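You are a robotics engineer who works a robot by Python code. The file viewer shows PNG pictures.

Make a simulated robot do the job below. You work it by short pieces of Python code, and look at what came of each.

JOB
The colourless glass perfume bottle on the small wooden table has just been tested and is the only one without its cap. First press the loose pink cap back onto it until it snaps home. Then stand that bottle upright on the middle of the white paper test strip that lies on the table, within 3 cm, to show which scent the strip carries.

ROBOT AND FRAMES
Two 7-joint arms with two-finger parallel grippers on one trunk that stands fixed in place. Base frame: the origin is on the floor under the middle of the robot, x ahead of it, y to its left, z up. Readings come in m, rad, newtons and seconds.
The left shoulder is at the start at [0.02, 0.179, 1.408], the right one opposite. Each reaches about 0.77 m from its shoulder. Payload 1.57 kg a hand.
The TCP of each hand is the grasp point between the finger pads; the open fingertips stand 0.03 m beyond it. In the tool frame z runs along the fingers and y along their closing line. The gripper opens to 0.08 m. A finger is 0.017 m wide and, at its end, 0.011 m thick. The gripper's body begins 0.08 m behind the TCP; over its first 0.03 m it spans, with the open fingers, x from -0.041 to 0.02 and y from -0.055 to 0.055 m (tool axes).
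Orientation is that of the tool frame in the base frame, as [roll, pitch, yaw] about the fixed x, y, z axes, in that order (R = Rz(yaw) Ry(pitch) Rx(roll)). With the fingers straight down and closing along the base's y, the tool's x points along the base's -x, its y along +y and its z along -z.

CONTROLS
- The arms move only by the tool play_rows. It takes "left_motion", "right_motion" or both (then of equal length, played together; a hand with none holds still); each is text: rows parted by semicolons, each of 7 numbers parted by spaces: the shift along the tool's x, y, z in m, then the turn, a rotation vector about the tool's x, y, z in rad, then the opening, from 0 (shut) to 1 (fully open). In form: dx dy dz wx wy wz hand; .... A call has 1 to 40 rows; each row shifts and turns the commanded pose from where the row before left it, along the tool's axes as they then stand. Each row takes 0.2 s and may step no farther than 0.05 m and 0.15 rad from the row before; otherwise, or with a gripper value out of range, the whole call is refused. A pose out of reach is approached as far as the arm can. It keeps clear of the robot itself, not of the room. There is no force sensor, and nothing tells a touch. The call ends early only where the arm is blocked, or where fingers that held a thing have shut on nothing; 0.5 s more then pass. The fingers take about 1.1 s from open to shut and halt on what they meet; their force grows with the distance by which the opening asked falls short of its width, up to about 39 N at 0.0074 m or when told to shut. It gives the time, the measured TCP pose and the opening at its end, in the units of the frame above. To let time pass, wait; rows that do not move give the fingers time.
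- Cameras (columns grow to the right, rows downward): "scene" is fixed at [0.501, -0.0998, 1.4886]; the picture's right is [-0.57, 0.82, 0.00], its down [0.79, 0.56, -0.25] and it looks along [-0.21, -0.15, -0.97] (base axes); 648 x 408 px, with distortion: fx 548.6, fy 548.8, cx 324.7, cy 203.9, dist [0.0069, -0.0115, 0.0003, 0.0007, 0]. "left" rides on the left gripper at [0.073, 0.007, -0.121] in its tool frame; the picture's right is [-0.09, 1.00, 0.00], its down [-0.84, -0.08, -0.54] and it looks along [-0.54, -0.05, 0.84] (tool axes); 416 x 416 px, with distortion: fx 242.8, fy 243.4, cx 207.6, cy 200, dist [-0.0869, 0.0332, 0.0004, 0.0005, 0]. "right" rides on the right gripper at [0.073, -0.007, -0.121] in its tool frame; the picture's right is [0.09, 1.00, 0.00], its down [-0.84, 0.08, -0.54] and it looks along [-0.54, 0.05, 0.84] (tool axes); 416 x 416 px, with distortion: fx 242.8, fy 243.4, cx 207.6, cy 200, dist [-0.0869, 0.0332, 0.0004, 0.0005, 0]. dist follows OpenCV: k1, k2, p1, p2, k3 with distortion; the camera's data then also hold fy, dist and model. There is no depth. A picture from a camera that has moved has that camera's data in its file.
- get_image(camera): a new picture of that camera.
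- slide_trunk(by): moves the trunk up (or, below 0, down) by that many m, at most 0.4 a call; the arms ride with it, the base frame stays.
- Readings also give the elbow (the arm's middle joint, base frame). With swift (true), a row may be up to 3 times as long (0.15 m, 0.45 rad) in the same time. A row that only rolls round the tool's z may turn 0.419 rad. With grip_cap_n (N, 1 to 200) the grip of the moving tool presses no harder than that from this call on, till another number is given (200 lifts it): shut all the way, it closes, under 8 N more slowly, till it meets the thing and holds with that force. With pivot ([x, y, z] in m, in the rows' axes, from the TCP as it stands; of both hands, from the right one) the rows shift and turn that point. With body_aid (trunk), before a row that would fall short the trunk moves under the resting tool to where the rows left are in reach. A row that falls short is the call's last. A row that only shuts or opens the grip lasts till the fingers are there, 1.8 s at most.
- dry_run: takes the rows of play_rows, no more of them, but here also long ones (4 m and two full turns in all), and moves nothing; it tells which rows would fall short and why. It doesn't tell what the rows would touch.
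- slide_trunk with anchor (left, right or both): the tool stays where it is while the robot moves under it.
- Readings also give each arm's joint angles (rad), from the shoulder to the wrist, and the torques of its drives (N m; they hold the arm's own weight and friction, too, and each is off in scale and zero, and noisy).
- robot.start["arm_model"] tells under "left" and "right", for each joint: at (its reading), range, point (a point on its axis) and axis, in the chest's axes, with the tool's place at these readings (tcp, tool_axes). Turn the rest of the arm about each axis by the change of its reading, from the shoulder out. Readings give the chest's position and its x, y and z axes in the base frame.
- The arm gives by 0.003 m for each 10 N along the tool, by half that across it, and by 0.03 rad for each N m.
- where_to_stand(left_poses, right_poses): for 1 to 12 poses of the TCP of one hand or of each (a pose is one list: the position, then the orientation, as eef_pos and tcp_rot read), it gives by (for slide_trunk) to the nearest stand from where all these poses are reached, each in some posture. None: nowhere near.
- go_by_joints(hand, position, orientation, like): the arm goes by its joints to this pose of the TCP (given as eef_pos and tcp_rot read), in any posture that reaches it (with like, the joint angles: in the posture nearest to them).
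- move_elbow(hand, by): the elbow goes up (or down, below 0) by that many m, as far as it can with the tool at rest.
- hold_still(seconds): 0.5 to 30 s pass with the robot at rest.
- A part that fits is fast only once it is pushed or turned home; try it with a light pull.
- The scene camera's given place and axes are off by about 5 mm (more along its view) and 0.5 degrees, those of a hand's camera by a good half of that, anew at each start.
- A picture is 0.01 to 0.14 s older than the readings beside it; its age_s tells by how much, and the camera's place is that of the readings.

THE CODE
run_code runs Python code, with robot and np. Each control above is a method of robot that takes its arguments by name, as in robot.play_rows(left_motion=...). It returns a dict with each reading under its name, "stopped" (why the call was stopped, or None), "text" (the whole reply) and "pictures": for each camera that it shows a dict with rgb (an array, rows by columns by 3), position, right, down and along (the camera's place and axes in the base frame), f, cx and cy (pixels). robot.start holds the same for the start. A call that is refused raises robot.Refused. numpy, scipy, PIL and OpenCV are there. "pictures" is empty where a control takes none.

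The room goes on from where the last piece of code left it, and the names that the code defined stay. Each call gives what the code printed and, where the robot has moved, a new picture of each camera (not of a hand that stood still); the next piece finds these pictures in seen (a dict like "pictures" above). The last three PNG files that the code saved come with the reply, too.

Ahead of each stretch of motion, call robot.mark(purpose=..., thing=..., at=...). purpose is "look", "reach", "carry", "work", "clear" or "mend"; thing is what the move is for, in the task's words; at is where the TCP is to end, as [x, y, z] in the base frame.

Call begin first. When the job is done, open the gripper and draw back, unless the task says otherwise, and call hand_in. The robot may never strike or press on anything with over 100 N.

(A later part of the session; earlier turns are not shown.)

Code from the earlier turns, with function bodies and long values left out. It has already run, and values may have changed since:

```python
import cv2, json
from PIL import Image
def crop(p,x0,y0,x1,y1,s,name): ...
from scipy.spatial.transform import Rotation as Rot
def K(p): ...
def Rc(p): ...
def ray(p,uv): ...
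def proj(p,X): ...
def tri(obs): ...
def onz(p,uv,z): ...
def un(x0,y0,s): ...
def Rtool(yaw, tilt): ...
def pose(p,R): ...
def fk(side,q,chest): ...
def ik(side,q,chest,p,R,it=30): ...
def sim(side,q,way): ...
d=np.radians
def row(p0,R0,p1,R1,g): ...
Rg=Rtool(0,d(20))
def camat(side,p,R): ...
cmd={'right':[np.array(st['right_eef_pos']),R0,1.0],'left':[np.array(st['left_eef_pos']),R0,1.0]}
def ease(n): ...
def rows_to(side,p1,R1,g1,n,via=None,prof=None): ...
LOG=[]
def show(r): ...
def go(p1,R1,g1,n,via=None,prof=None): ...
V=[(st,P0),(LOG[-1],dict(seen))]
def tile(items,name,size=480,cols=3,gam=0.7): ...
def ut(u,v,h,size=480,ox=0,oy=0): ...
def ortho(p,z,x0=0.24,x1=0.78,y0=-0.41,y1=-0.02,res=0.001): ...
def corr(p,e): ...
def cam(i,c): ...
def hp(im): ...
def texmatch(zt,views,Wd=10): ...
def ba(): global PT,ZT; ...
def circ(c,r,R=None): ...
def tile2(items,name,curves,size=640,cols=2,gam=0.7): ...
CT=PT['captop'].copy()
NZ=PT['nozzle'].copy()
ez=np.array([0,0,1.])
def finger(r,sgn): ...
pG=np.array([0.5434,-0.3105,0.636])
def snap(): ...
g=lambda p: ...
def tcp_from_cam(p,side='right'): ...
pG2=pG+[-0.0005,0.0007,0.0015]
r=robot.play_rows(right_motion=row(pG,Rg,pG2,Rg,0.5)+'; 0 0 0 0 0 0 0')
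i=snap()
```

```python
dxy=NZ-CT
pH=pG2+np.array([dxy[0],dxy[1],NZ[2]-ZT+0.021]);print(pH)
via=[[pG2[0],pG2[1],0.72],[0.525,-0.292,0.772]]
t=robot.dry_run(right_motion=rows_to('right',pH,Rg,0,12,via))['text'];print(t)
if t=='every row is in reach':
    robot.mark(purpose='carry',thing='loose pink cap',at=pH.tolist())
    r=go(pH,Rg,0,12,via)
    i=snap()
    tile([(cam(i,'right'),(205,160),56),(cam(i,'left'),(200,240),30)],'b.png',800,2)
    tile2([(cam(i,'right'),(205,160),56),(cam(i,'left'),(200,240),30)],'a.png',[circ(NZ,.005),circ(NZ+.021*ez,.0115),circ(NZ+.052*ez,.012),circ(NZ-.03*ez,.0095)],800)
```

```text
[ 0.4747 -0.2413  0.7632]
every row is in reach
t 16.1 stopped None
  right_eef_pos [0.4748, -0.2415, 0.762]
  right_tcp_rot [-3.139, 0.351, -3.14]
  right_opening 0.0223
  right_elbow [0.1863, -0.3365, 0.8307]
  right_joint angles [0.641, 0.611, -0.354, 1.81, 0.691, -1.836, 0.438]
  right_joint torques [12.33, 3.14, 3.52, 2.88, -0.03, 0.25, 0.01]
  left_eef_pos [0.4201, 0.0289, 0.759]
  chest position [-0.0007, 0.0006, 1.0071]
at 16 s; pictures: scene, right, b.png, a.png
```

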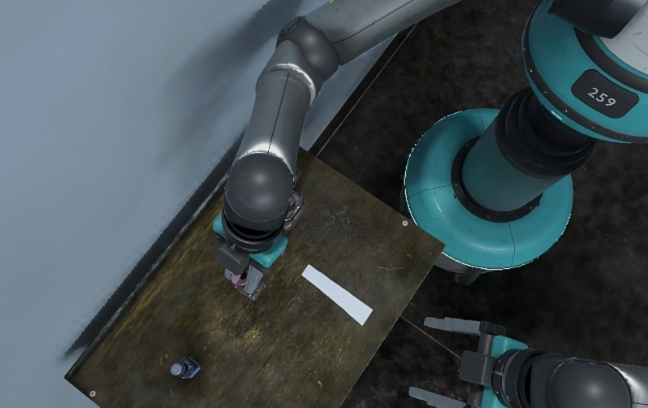

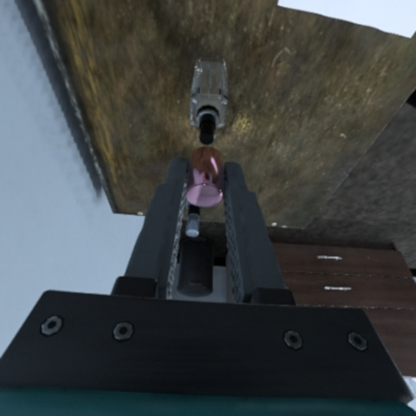

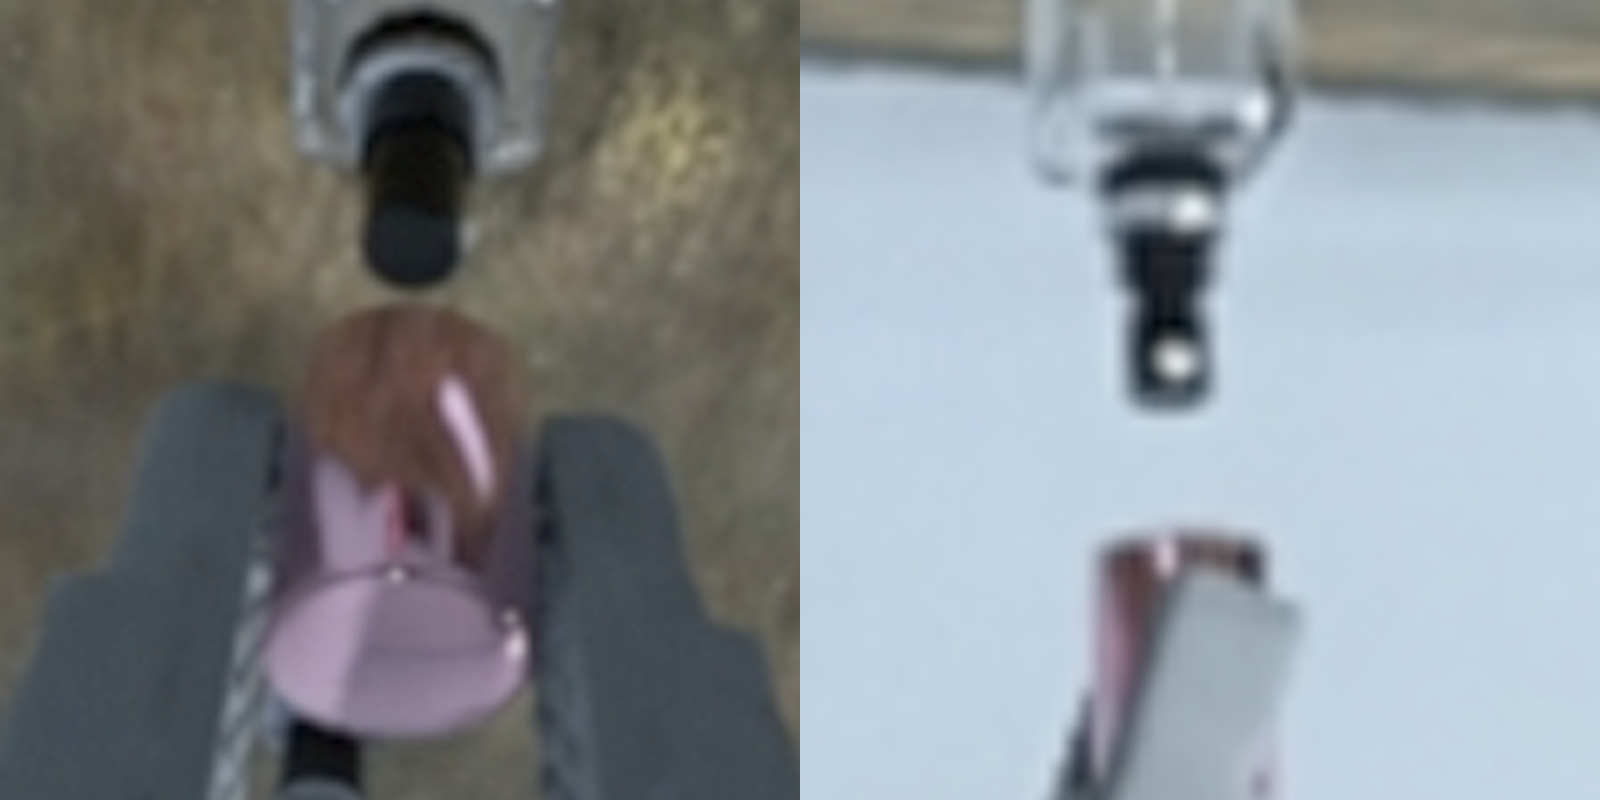

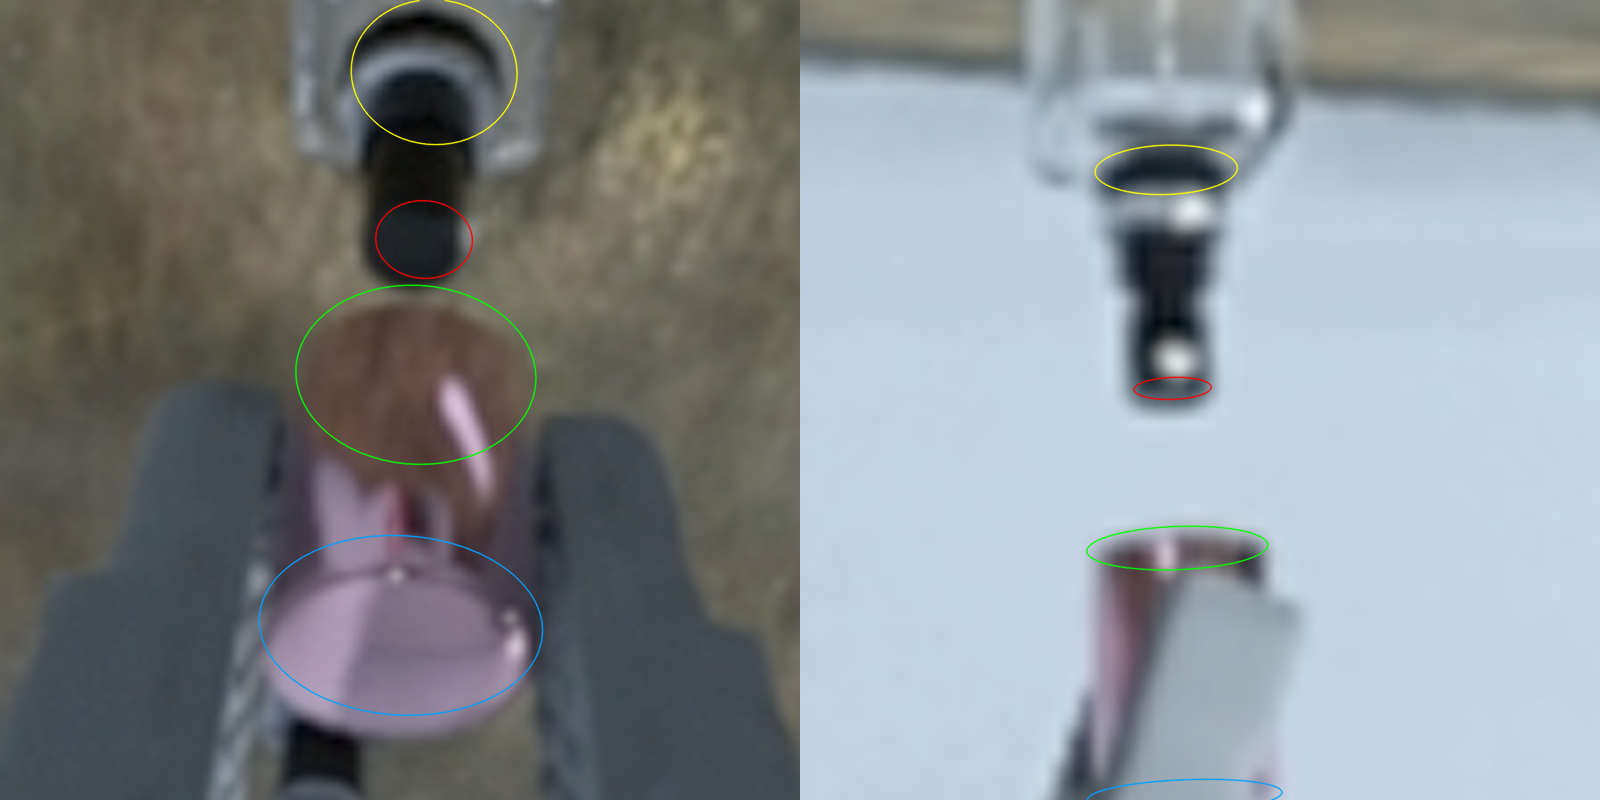

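```python
pI=pH+[-0.0007,-0.0010,-0.040]
robot.mark(purpose='carry',thing='loose pink cap',at=pI.tolist())
r=go(pI,Rg,0,7,via=[[pI[0],pI[1],pH[2]-0.012]])
i=snap()
tile([(cam(i,'right'),(205,160),56),(cam(i,'left'),(200,222),42)],'b.png',800,2)
```

```text
t 17.9 stopped None
  right_eef_pos [0.4735, -0.2432, 0.7211]
  right_tcp_rot [-3.142, 0.35, -3.139]
  right_opening 0.0223
  right_elbow [0.169, -0.3421, 0.8151]
  right_joint angles [0.557, 0.611, -0.368, 1.777, 0.649, -1.726, 0.421]
  right_joint torques [11.36, 4.21, 3.73, 3.34, -0.11, 0.38, 0.01]
  left_eef_pos [0.4201, 0.0289, 0.759]
  chest position [-0.0007, 0.0005, 1.0071]
at 18 s; pictures: scene, right, b.png
```

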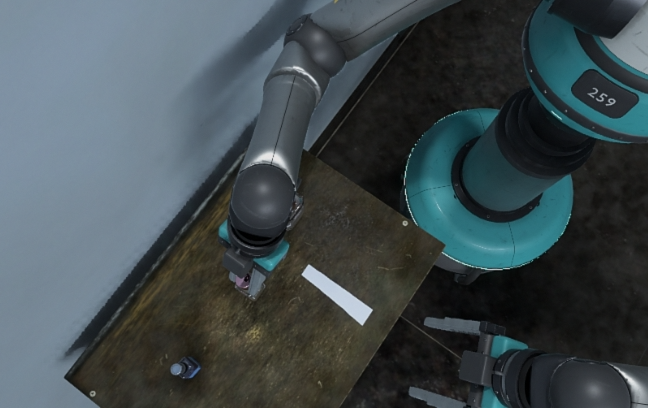

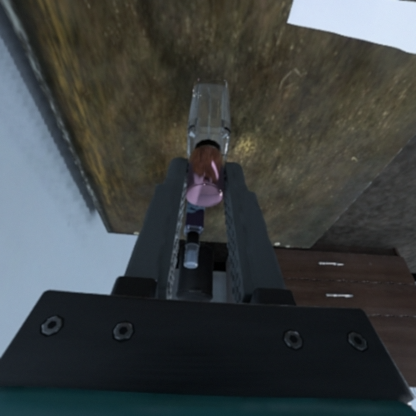

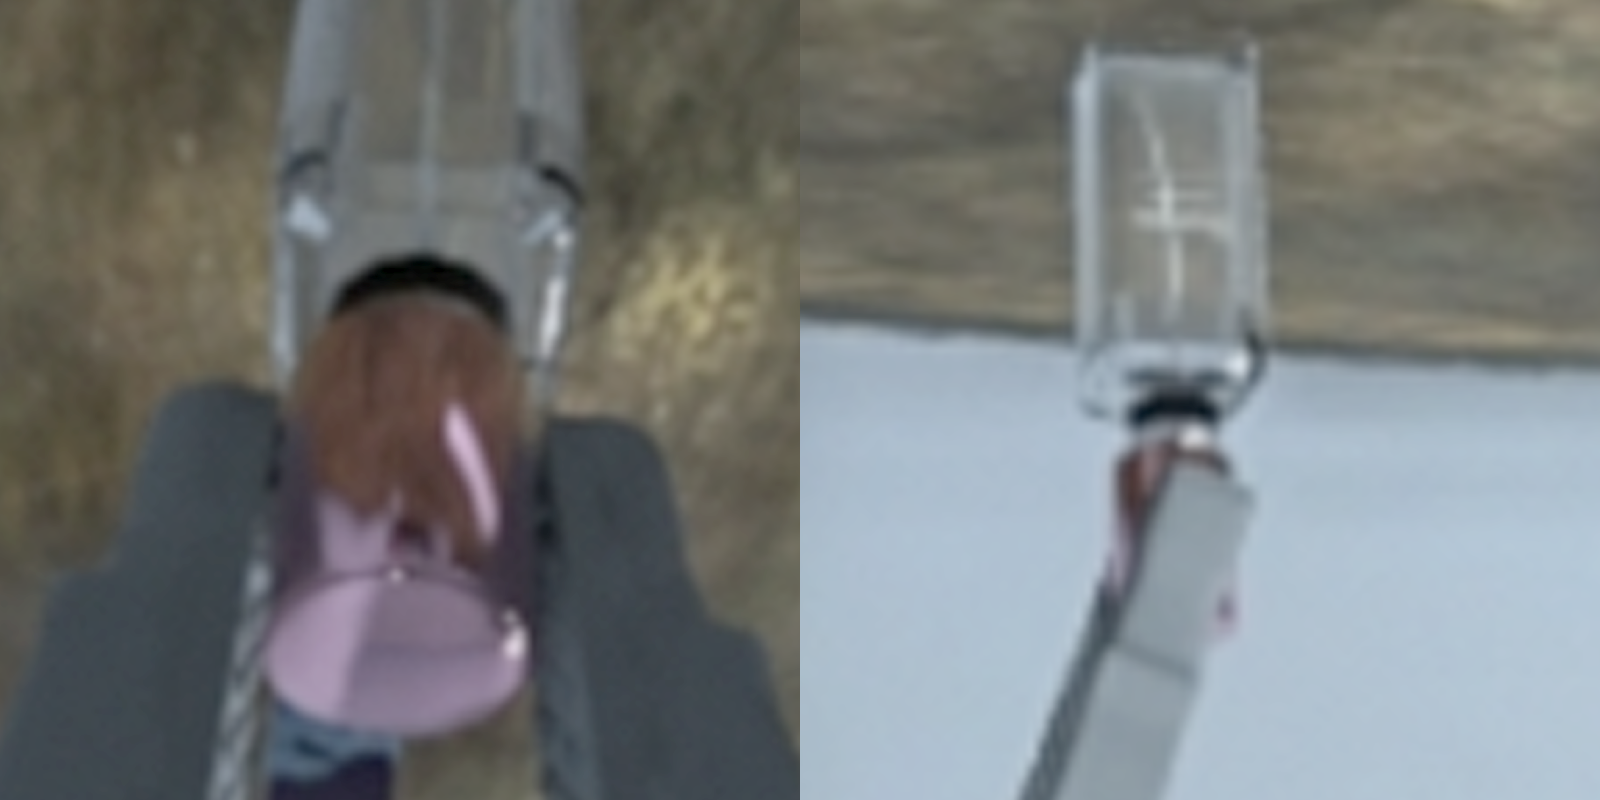

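```python
def force(r,r0):
    t,R,P,A=fk('right',r['right_joint angles'],np.array(r['chest position']))
    Jv=np.cross(A,t+[0.0067,0,-0.02]-P);dt=np.array(r['right_joint torques'])-r0['right_joint torques']
    return np.linalg.lstsq(Jv,dt,rcond=None)[0]
rI=LOG[-1]
pP=pI+[0.0008,0.0002,-0.016]
robot.mark(purpose='work',thing='pink cap onto the colourless perfume bottle',at=(pI-[0,0,0.010]).tolist())
r=go(pP,Rg,0,7,via=[pI-[0,0,0.009]])
print('F',force(r,rI),'lag',np.array(r['right_eef_pos'])-pP)
i=snap();print(tcp_from_cam(V[i][1]['right'])[0])
tile([(cam(i,'right'),(205,160),56),(cam(i,'left'),(200,222),42)],'b.png',800,2)
```

```text
t 19.4 stopped None
  right_eef_pos [0.4743, -0.2421, 0.7121]
  right_tcp_rot [3.141, 0.354, -3.139]
  right_opening 0.0223
  right_elbow [0.1721, -0.3371, 0.8126]
  right_joint angles [0.543, 0.607, -0.374, 1.761, 0.639, -1.696, 0.415]
  right_joint torques [6.05, 2.83, 0.89, 0.17, -0.18, 0.16, -0.01]
  left_eef_pos [0.4195, 0.029, 0.7602]
  chest position [0.0, 0.0002, 1.0081]
F [  4.4214   0.6207 -14.385 ] lag [-0.0005  0.      0.0049]
[ 0.4746 -0.2439  0.7121]
at 19 s; pictures: scene, right, b.png
```

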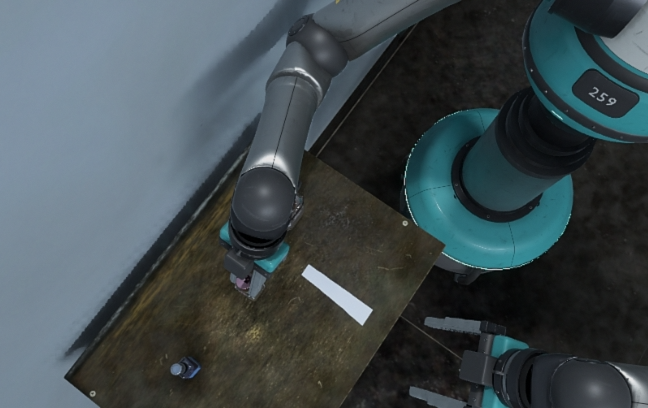

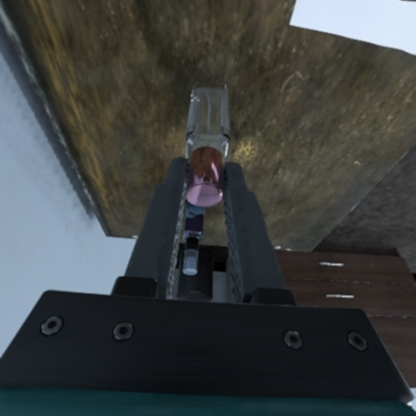

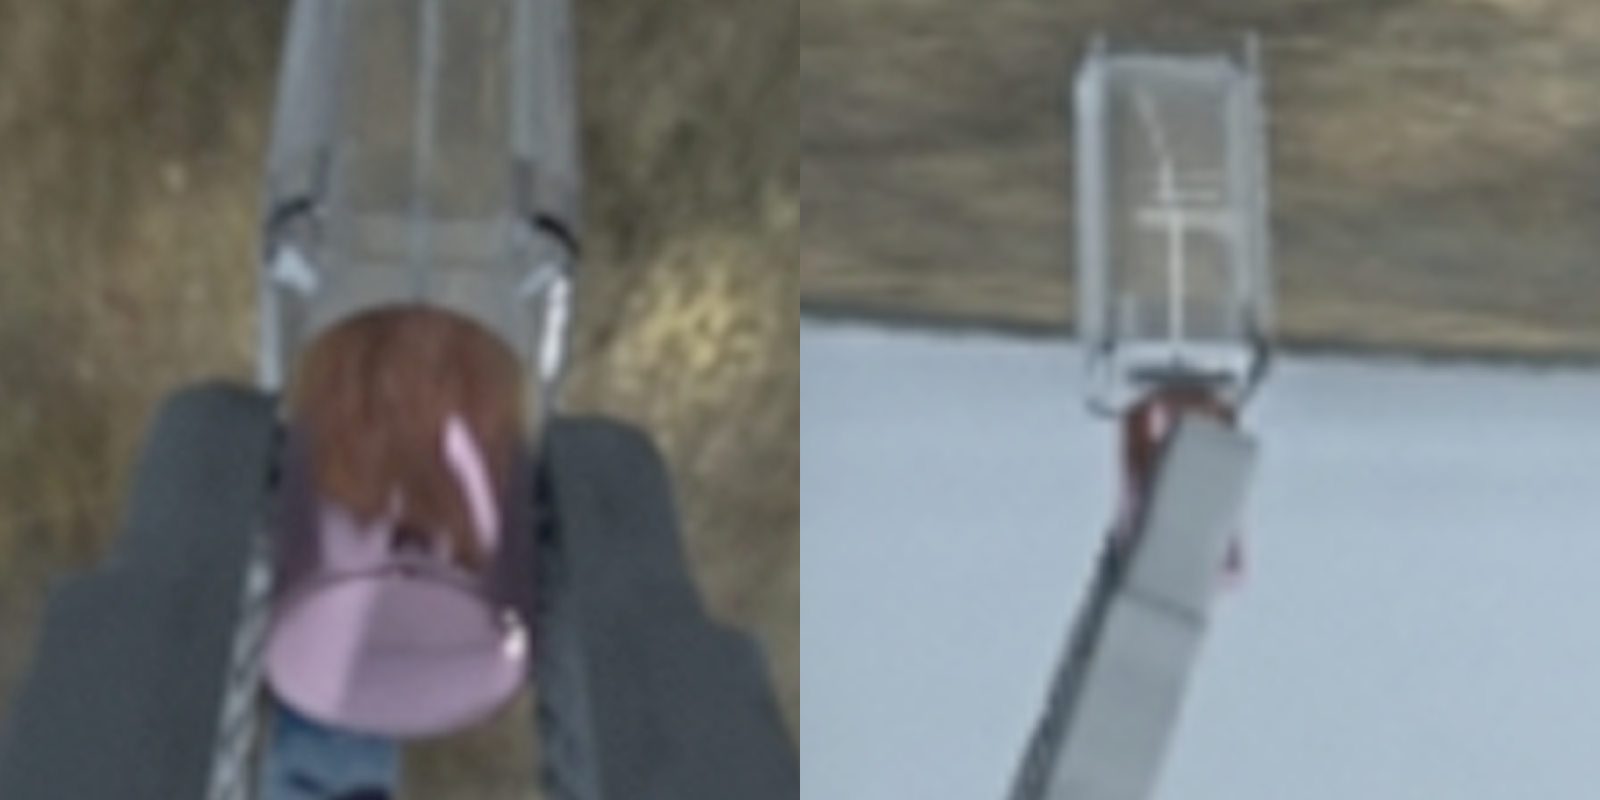

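```python
pP2=pP+[0,0,-0.004]
robot.mark(purpose='work',thing='pink cap onto the colourless perfume bottle',at=[0.4745,-0.2425,0.711])
r=go(pP2,Rg,0,3)
print('F',force(r,rI),'lag',np.array(r['right_eef_pos'])-pP2)
i=snap();print(tcp_from_cam(V[i][1]['right'])[0])
tile([(cam(i-1,'right'),(205,160),50),(cam(i,'right'),(205,160),50),(cam(i-1,'left'),(200,222),24),(cam(i,'left'),(200,222),24)],'b.png',640,2)
```

```text
t 20.1 stopped None
  right_eef_pos [0.4746, -0.2421, 0.712]
  right_tcp_rot [-3.138, 0.355, -3.141]
  right_opening 0.0224
  right_elbow [0.1721, -0.3371, 0.8126]
  right_joint angles [0.543, 0.607, -0.374, 1.759, 0.637, -1.693, 0.415]
  right_joint torques [2.79, 2.48, -0.37, -1.07, -0.19, 0.05, 0.04]
  left_eef_pos [0.4192, 0.0291, 0.7604]
  chest position [-0.0004, 0.0004, 1.0081]
F [  4.8533   0.6157 -20.926 ] lag [-0.0002  0.      0.0088]
[ 0.4743 -0.243   0.7123]
at 20 s; pictures: scene, b.png
```

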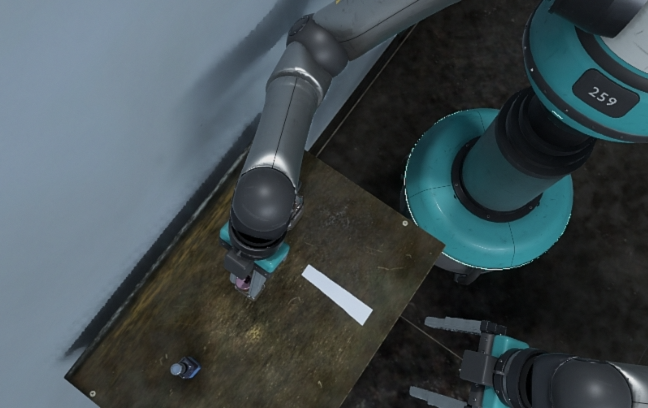

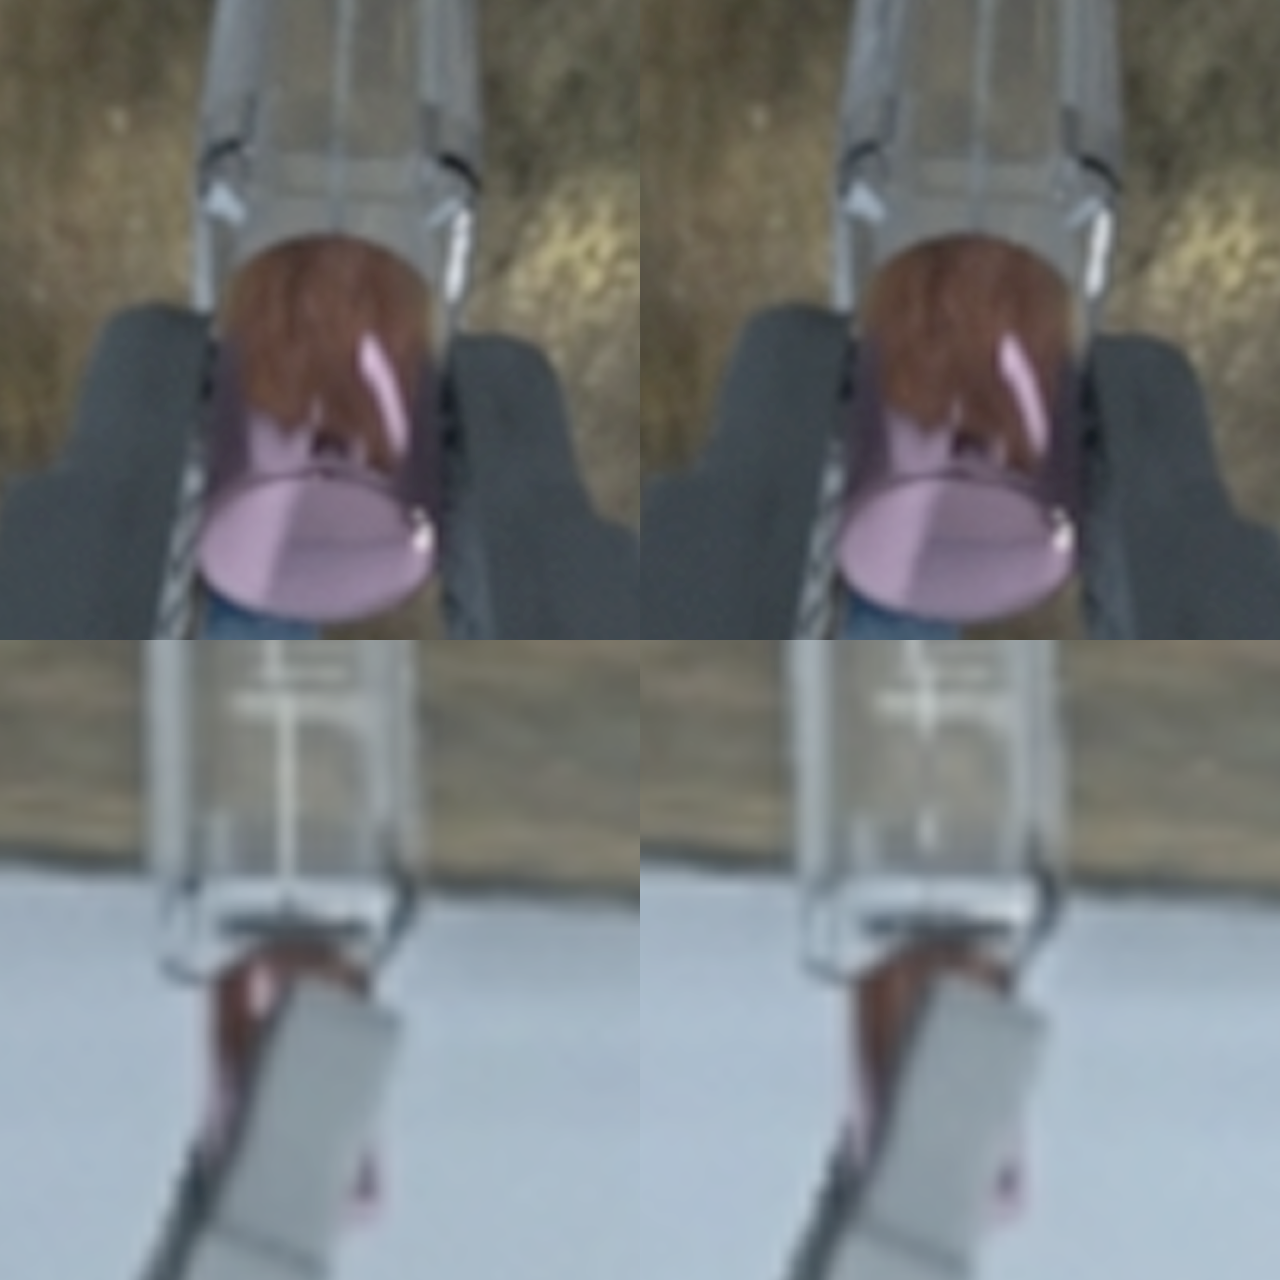

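```python
pU=np.array([pI[0],pI[1],0.7215])
robot.mark(purpose='work',thing='pink cap on the bottle (light pull to check the snap)',at=pU.tolist())
r=go(pU,Rg,0,6)
print('F',force(r,rI))
i=snap();print(tcp_from_cam(V[i][1]['right'])[0])
tile([(cam(i-1,'right'),(205,145),70),(cam(i,'right'),(205,145),70),(cam(i-1,'left'),(200,212),36),(cam(i,'left'),(200,212),36)],'b.png',640,2)
```

```text
t 21.5 stopped None
  right_eef_pos [0.4754, -0.2434, 0.719]
  right_tcp_rot [-3.14, 0.348, -3.139]
  right_opening 0.0223
  right_elbow [0.1697, -0.3377, 0.8135]
  right_joint angles [0.553, 0.611, -0.368, 1.772, 0.648, -1.719, 0.419]
  right_joint torques [12.25, 4.38, 4.01, 3.8, -0.03, 0.34, 0.03]
  left_eef_pos [0.4199, 0.0304, 0.7601]
  chest position [-0.0007, 0.0005, 1.0074]
F [-0.8603  0.0512  2.2682]
[ 0.4747 -0.245   0.7175]
at 22 s; pictures: scene, right, b.png
```

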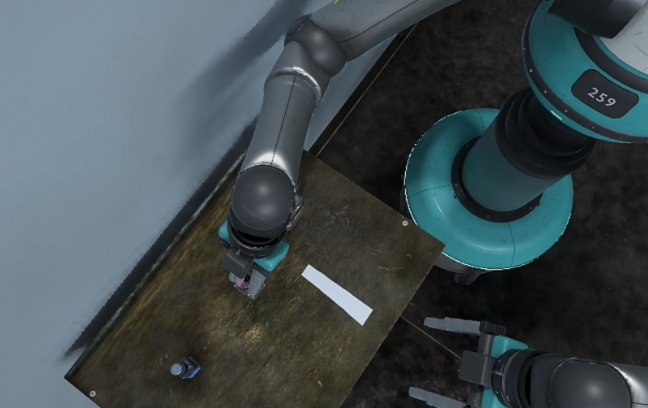

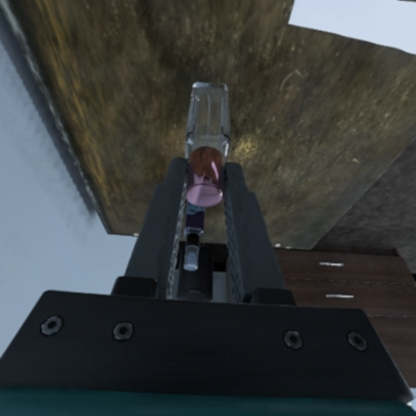

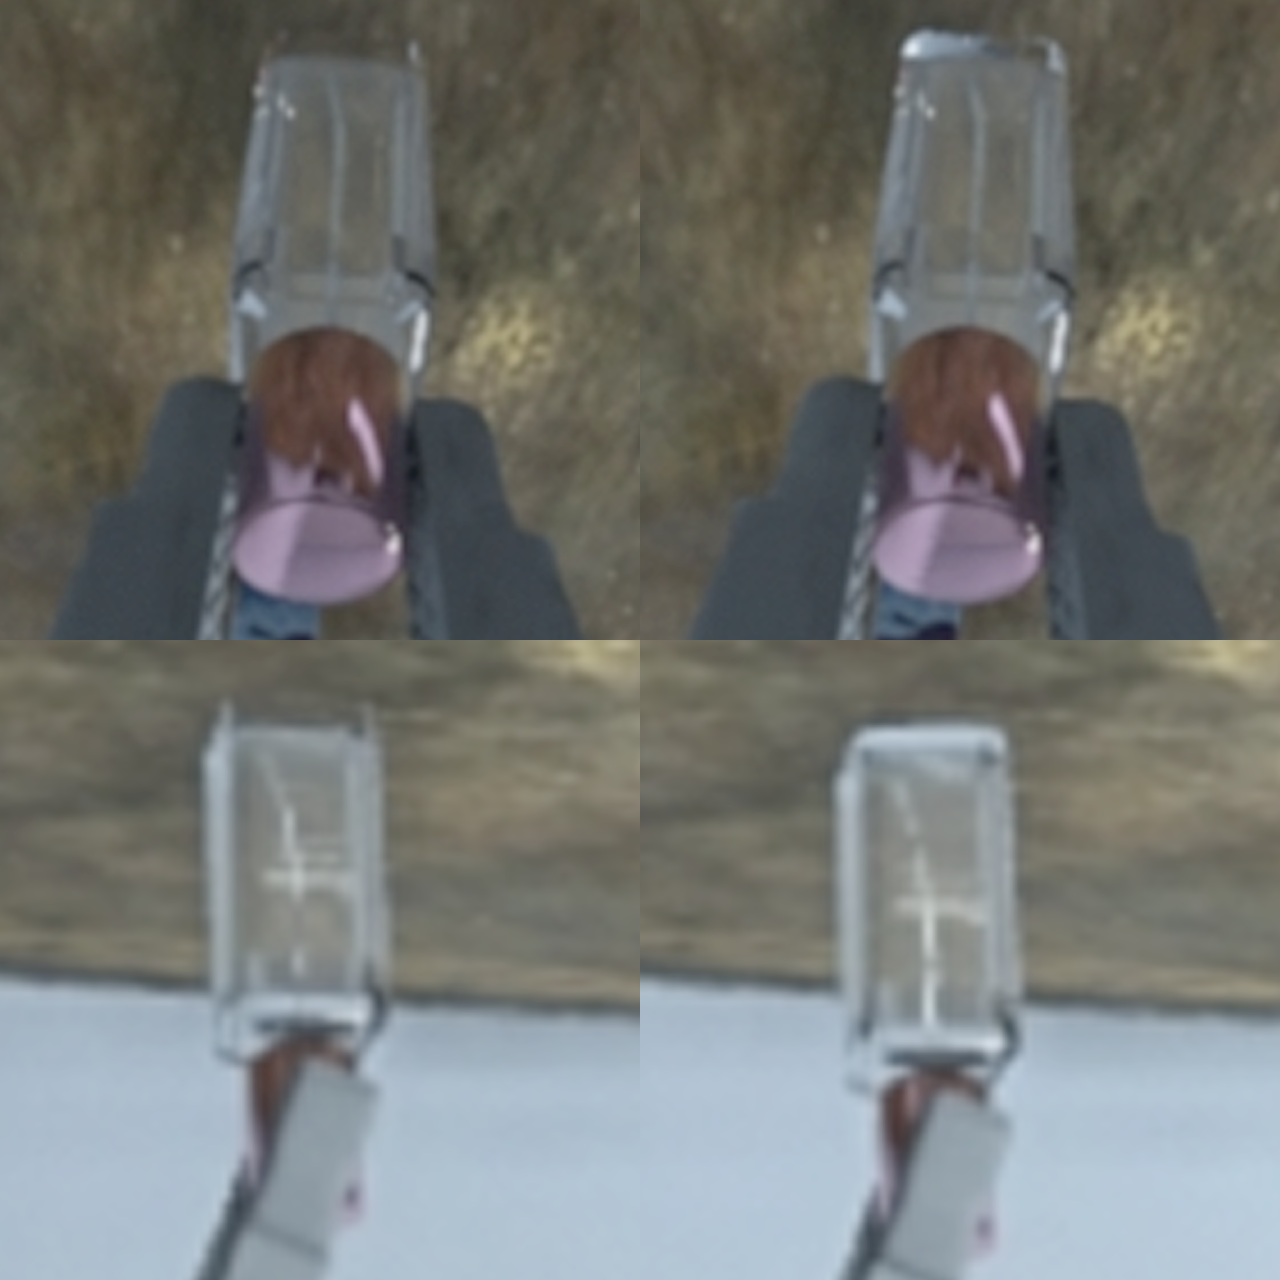

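```python
SC=np.mean([PT[k] for k in('s1','s2','s3','s4')],0);print(SC)
pS=np.array([pU[0]+SC[0]-NZ[0],pU[1]+SC[1]+0.001-NZ[1],0.7128])
via=[pU+[0,0,0.022],[pS[0],pS[1],0.750],[pS[0],pS[1],0.728]]
t=robot.dry_run(right_motion=rows_to('right',pS,Rg,0,14,via))['text'];print(t,pS)
if t=='every row is in reach':
    robot.mark(purpose='carry',thing='capped colourless perfume bottle onto the white paper test strip',at=pS.tolist())
    r=go(pS,Rg,0,14,via)
    i=snap();print(tcp_from_cam(V[i][1]['right'])[0])
    u=proj(cam(i,'left'),SC+.05*ez)[0]
    tile2([(cam(i,'right'),(205,135),80),(cam(i,'left'),u,56)],'b.png',[circ(SC,.016),np.array([SC,SC+.11*ez])],800,2)
```

```text
[ 0.4098 -0.1307  0.5987]
every row is in reach [ 0.4023 -0.1289  0.7128]
t 24.4 stopped None
  right_eef_pos [0.4025, -0.1287, 0.7126]
  right_tcp_rot [-3.139, 0.35, -3.14]
  right_opening 0.0223
  right_elbow [0.1709, -0.3235, 0.8042]
  right_joint angles [0.565, 0.581, -0.703, 2.094, 0.6, -1.824, 0.873]
  right_joint torques [9.07, 1.56, 3.08, 2.91, -0.29, 0.28, 0.09]
  left_eef_pos [0.4198, 0.0304, 0.7601]
  chest position [-0.0008, 0.0005, 1.0076]
[ 0.4042 -0.1285  0.7124]
at 24 s; pictures: scene, right, b.png
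```

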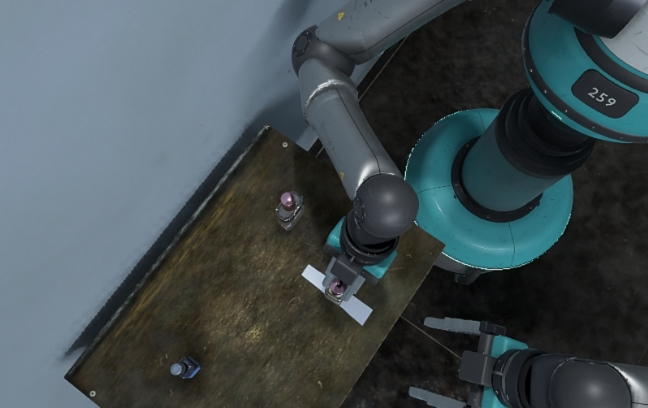

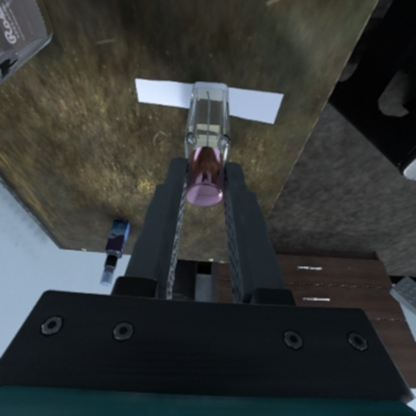

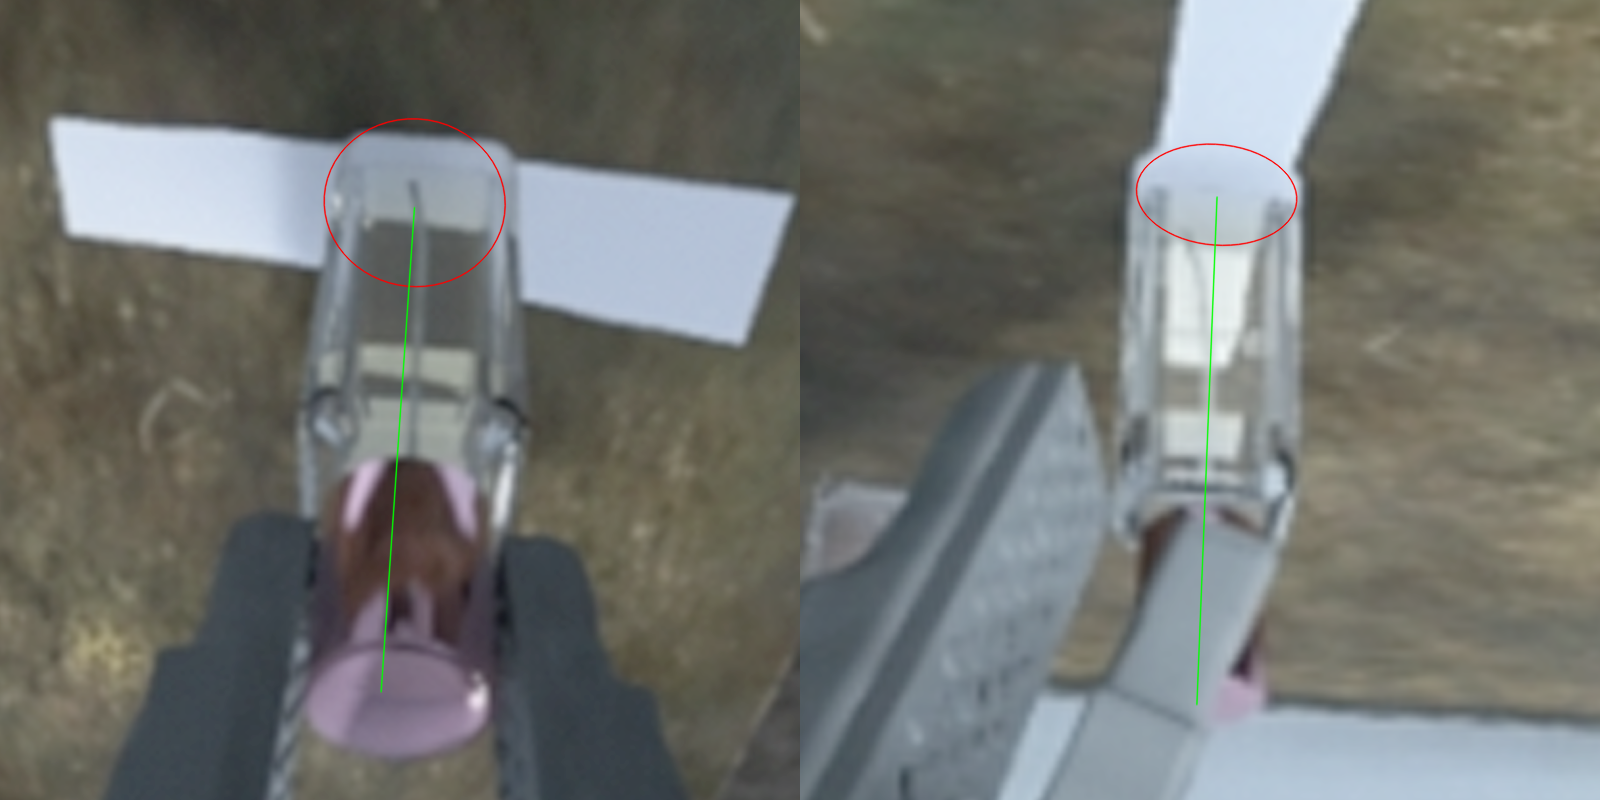

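```python
pE=np.array([0.39,-0.129,0.82]);RE=Rtool(0,d(28))
q=sim('right',LOG[-1]['right_joint angles'],[(pS,Rg,1.0076),(pE,RE,1.0076)])
t=robot.dry_run(right_motion=rows_to('right',pE,RE,0.7,8))['text'];print(t)
if t=='every row is in reach' and fk('right',q,np.array([0,0,1.0076]))[2][3][1]>-0.365:
    robot.mark(purpose='clear',thing='capped colourless perfume bottle',at=pE.tolist())
    r=robot.play_rows(right_motion='0 0 0 0 0 0 0.7; '+rows_to('right',pE,RE,0.7,8));cmd['right']=[pE,RE,0.7];show(r)
    i=snap()
    cv=[circ(SC,.016),np.array([SC,SC+.107*ez]),circ(SC+.107*ez,.0115)]
    tile2([(cam(i,c),proj(cam(i,c),SC+.055*ez)[0],56) for c in('right','left','scene')],'b.png',cv,560,3)
    Image.fromarray(np.hstack([ortho(cam(0,'scene'),ZT),ortho(cam(i,'scene'),ZT)])).save('a.png')
```

```text
[ 0.39  -0.129  0.82 ] 1.0076 q [ 0.81  0.64 -0.71  2.32  0.78 -2.01  1.06] elbow [ 0.2118 -0.339   0.8551] min y -0.339 err 0.0002
every row is in reach
t 27.1 stopped None
  right_eef_pos [0.3894, -0.1294, 0.8178]
  right_tcp_rot [3.138, 0.491, 3.139]
  right_opening 0.0561
  right_elbow [0.2162, -0.3617, 0.886]
  right_joint angles [0.937, 0.749, -0.873, 2.323, 0.869, -1.885, 1.171]
  right_joint torques [10.19, 1.9, 4.4, 1.17, -0.45, 0.3, -0.02]
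  left_eef_pos [0.4199, 0.0304, 0.7602]
  chest position [-0.0001, -0.0004, 1.0077]
at 27 s; pictures: scene, right, b.png, a.png
```

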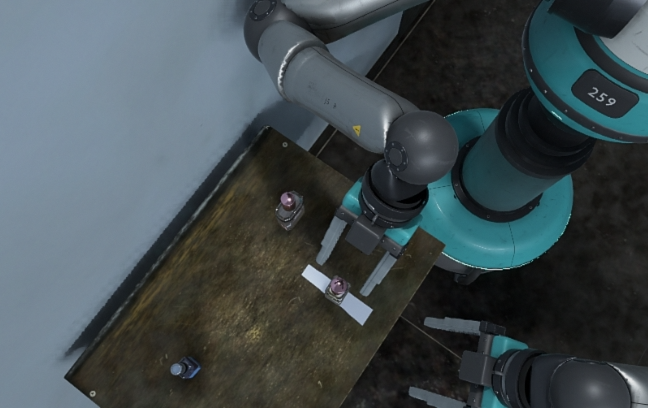

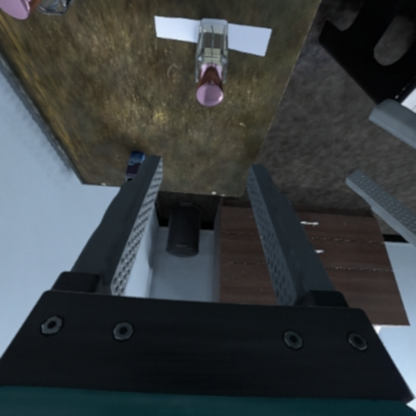

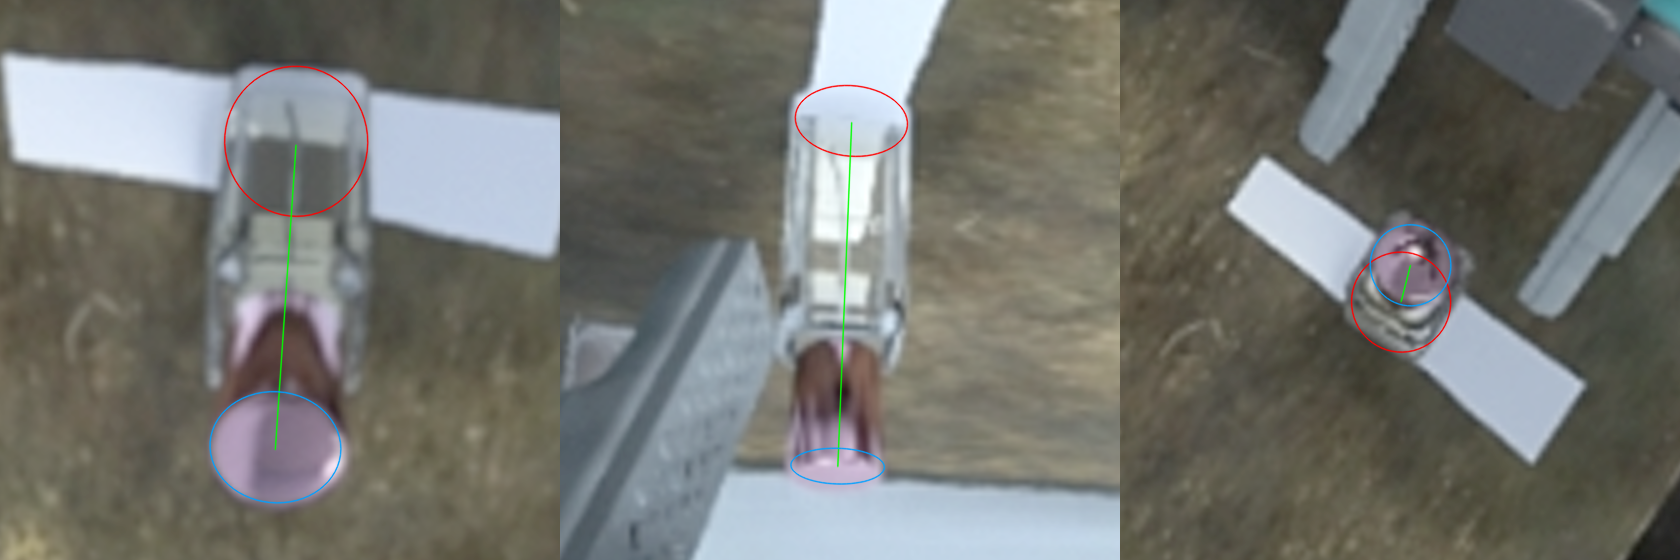

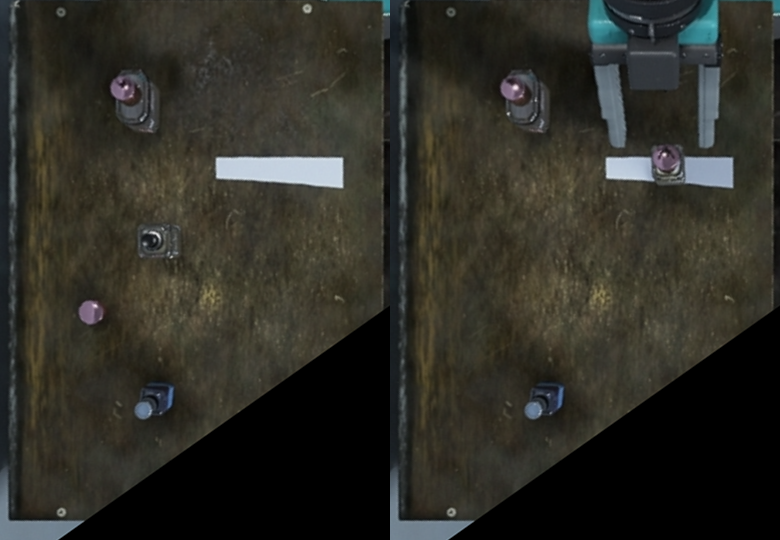

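Request:
hand_in()

```text
Handed in.
```

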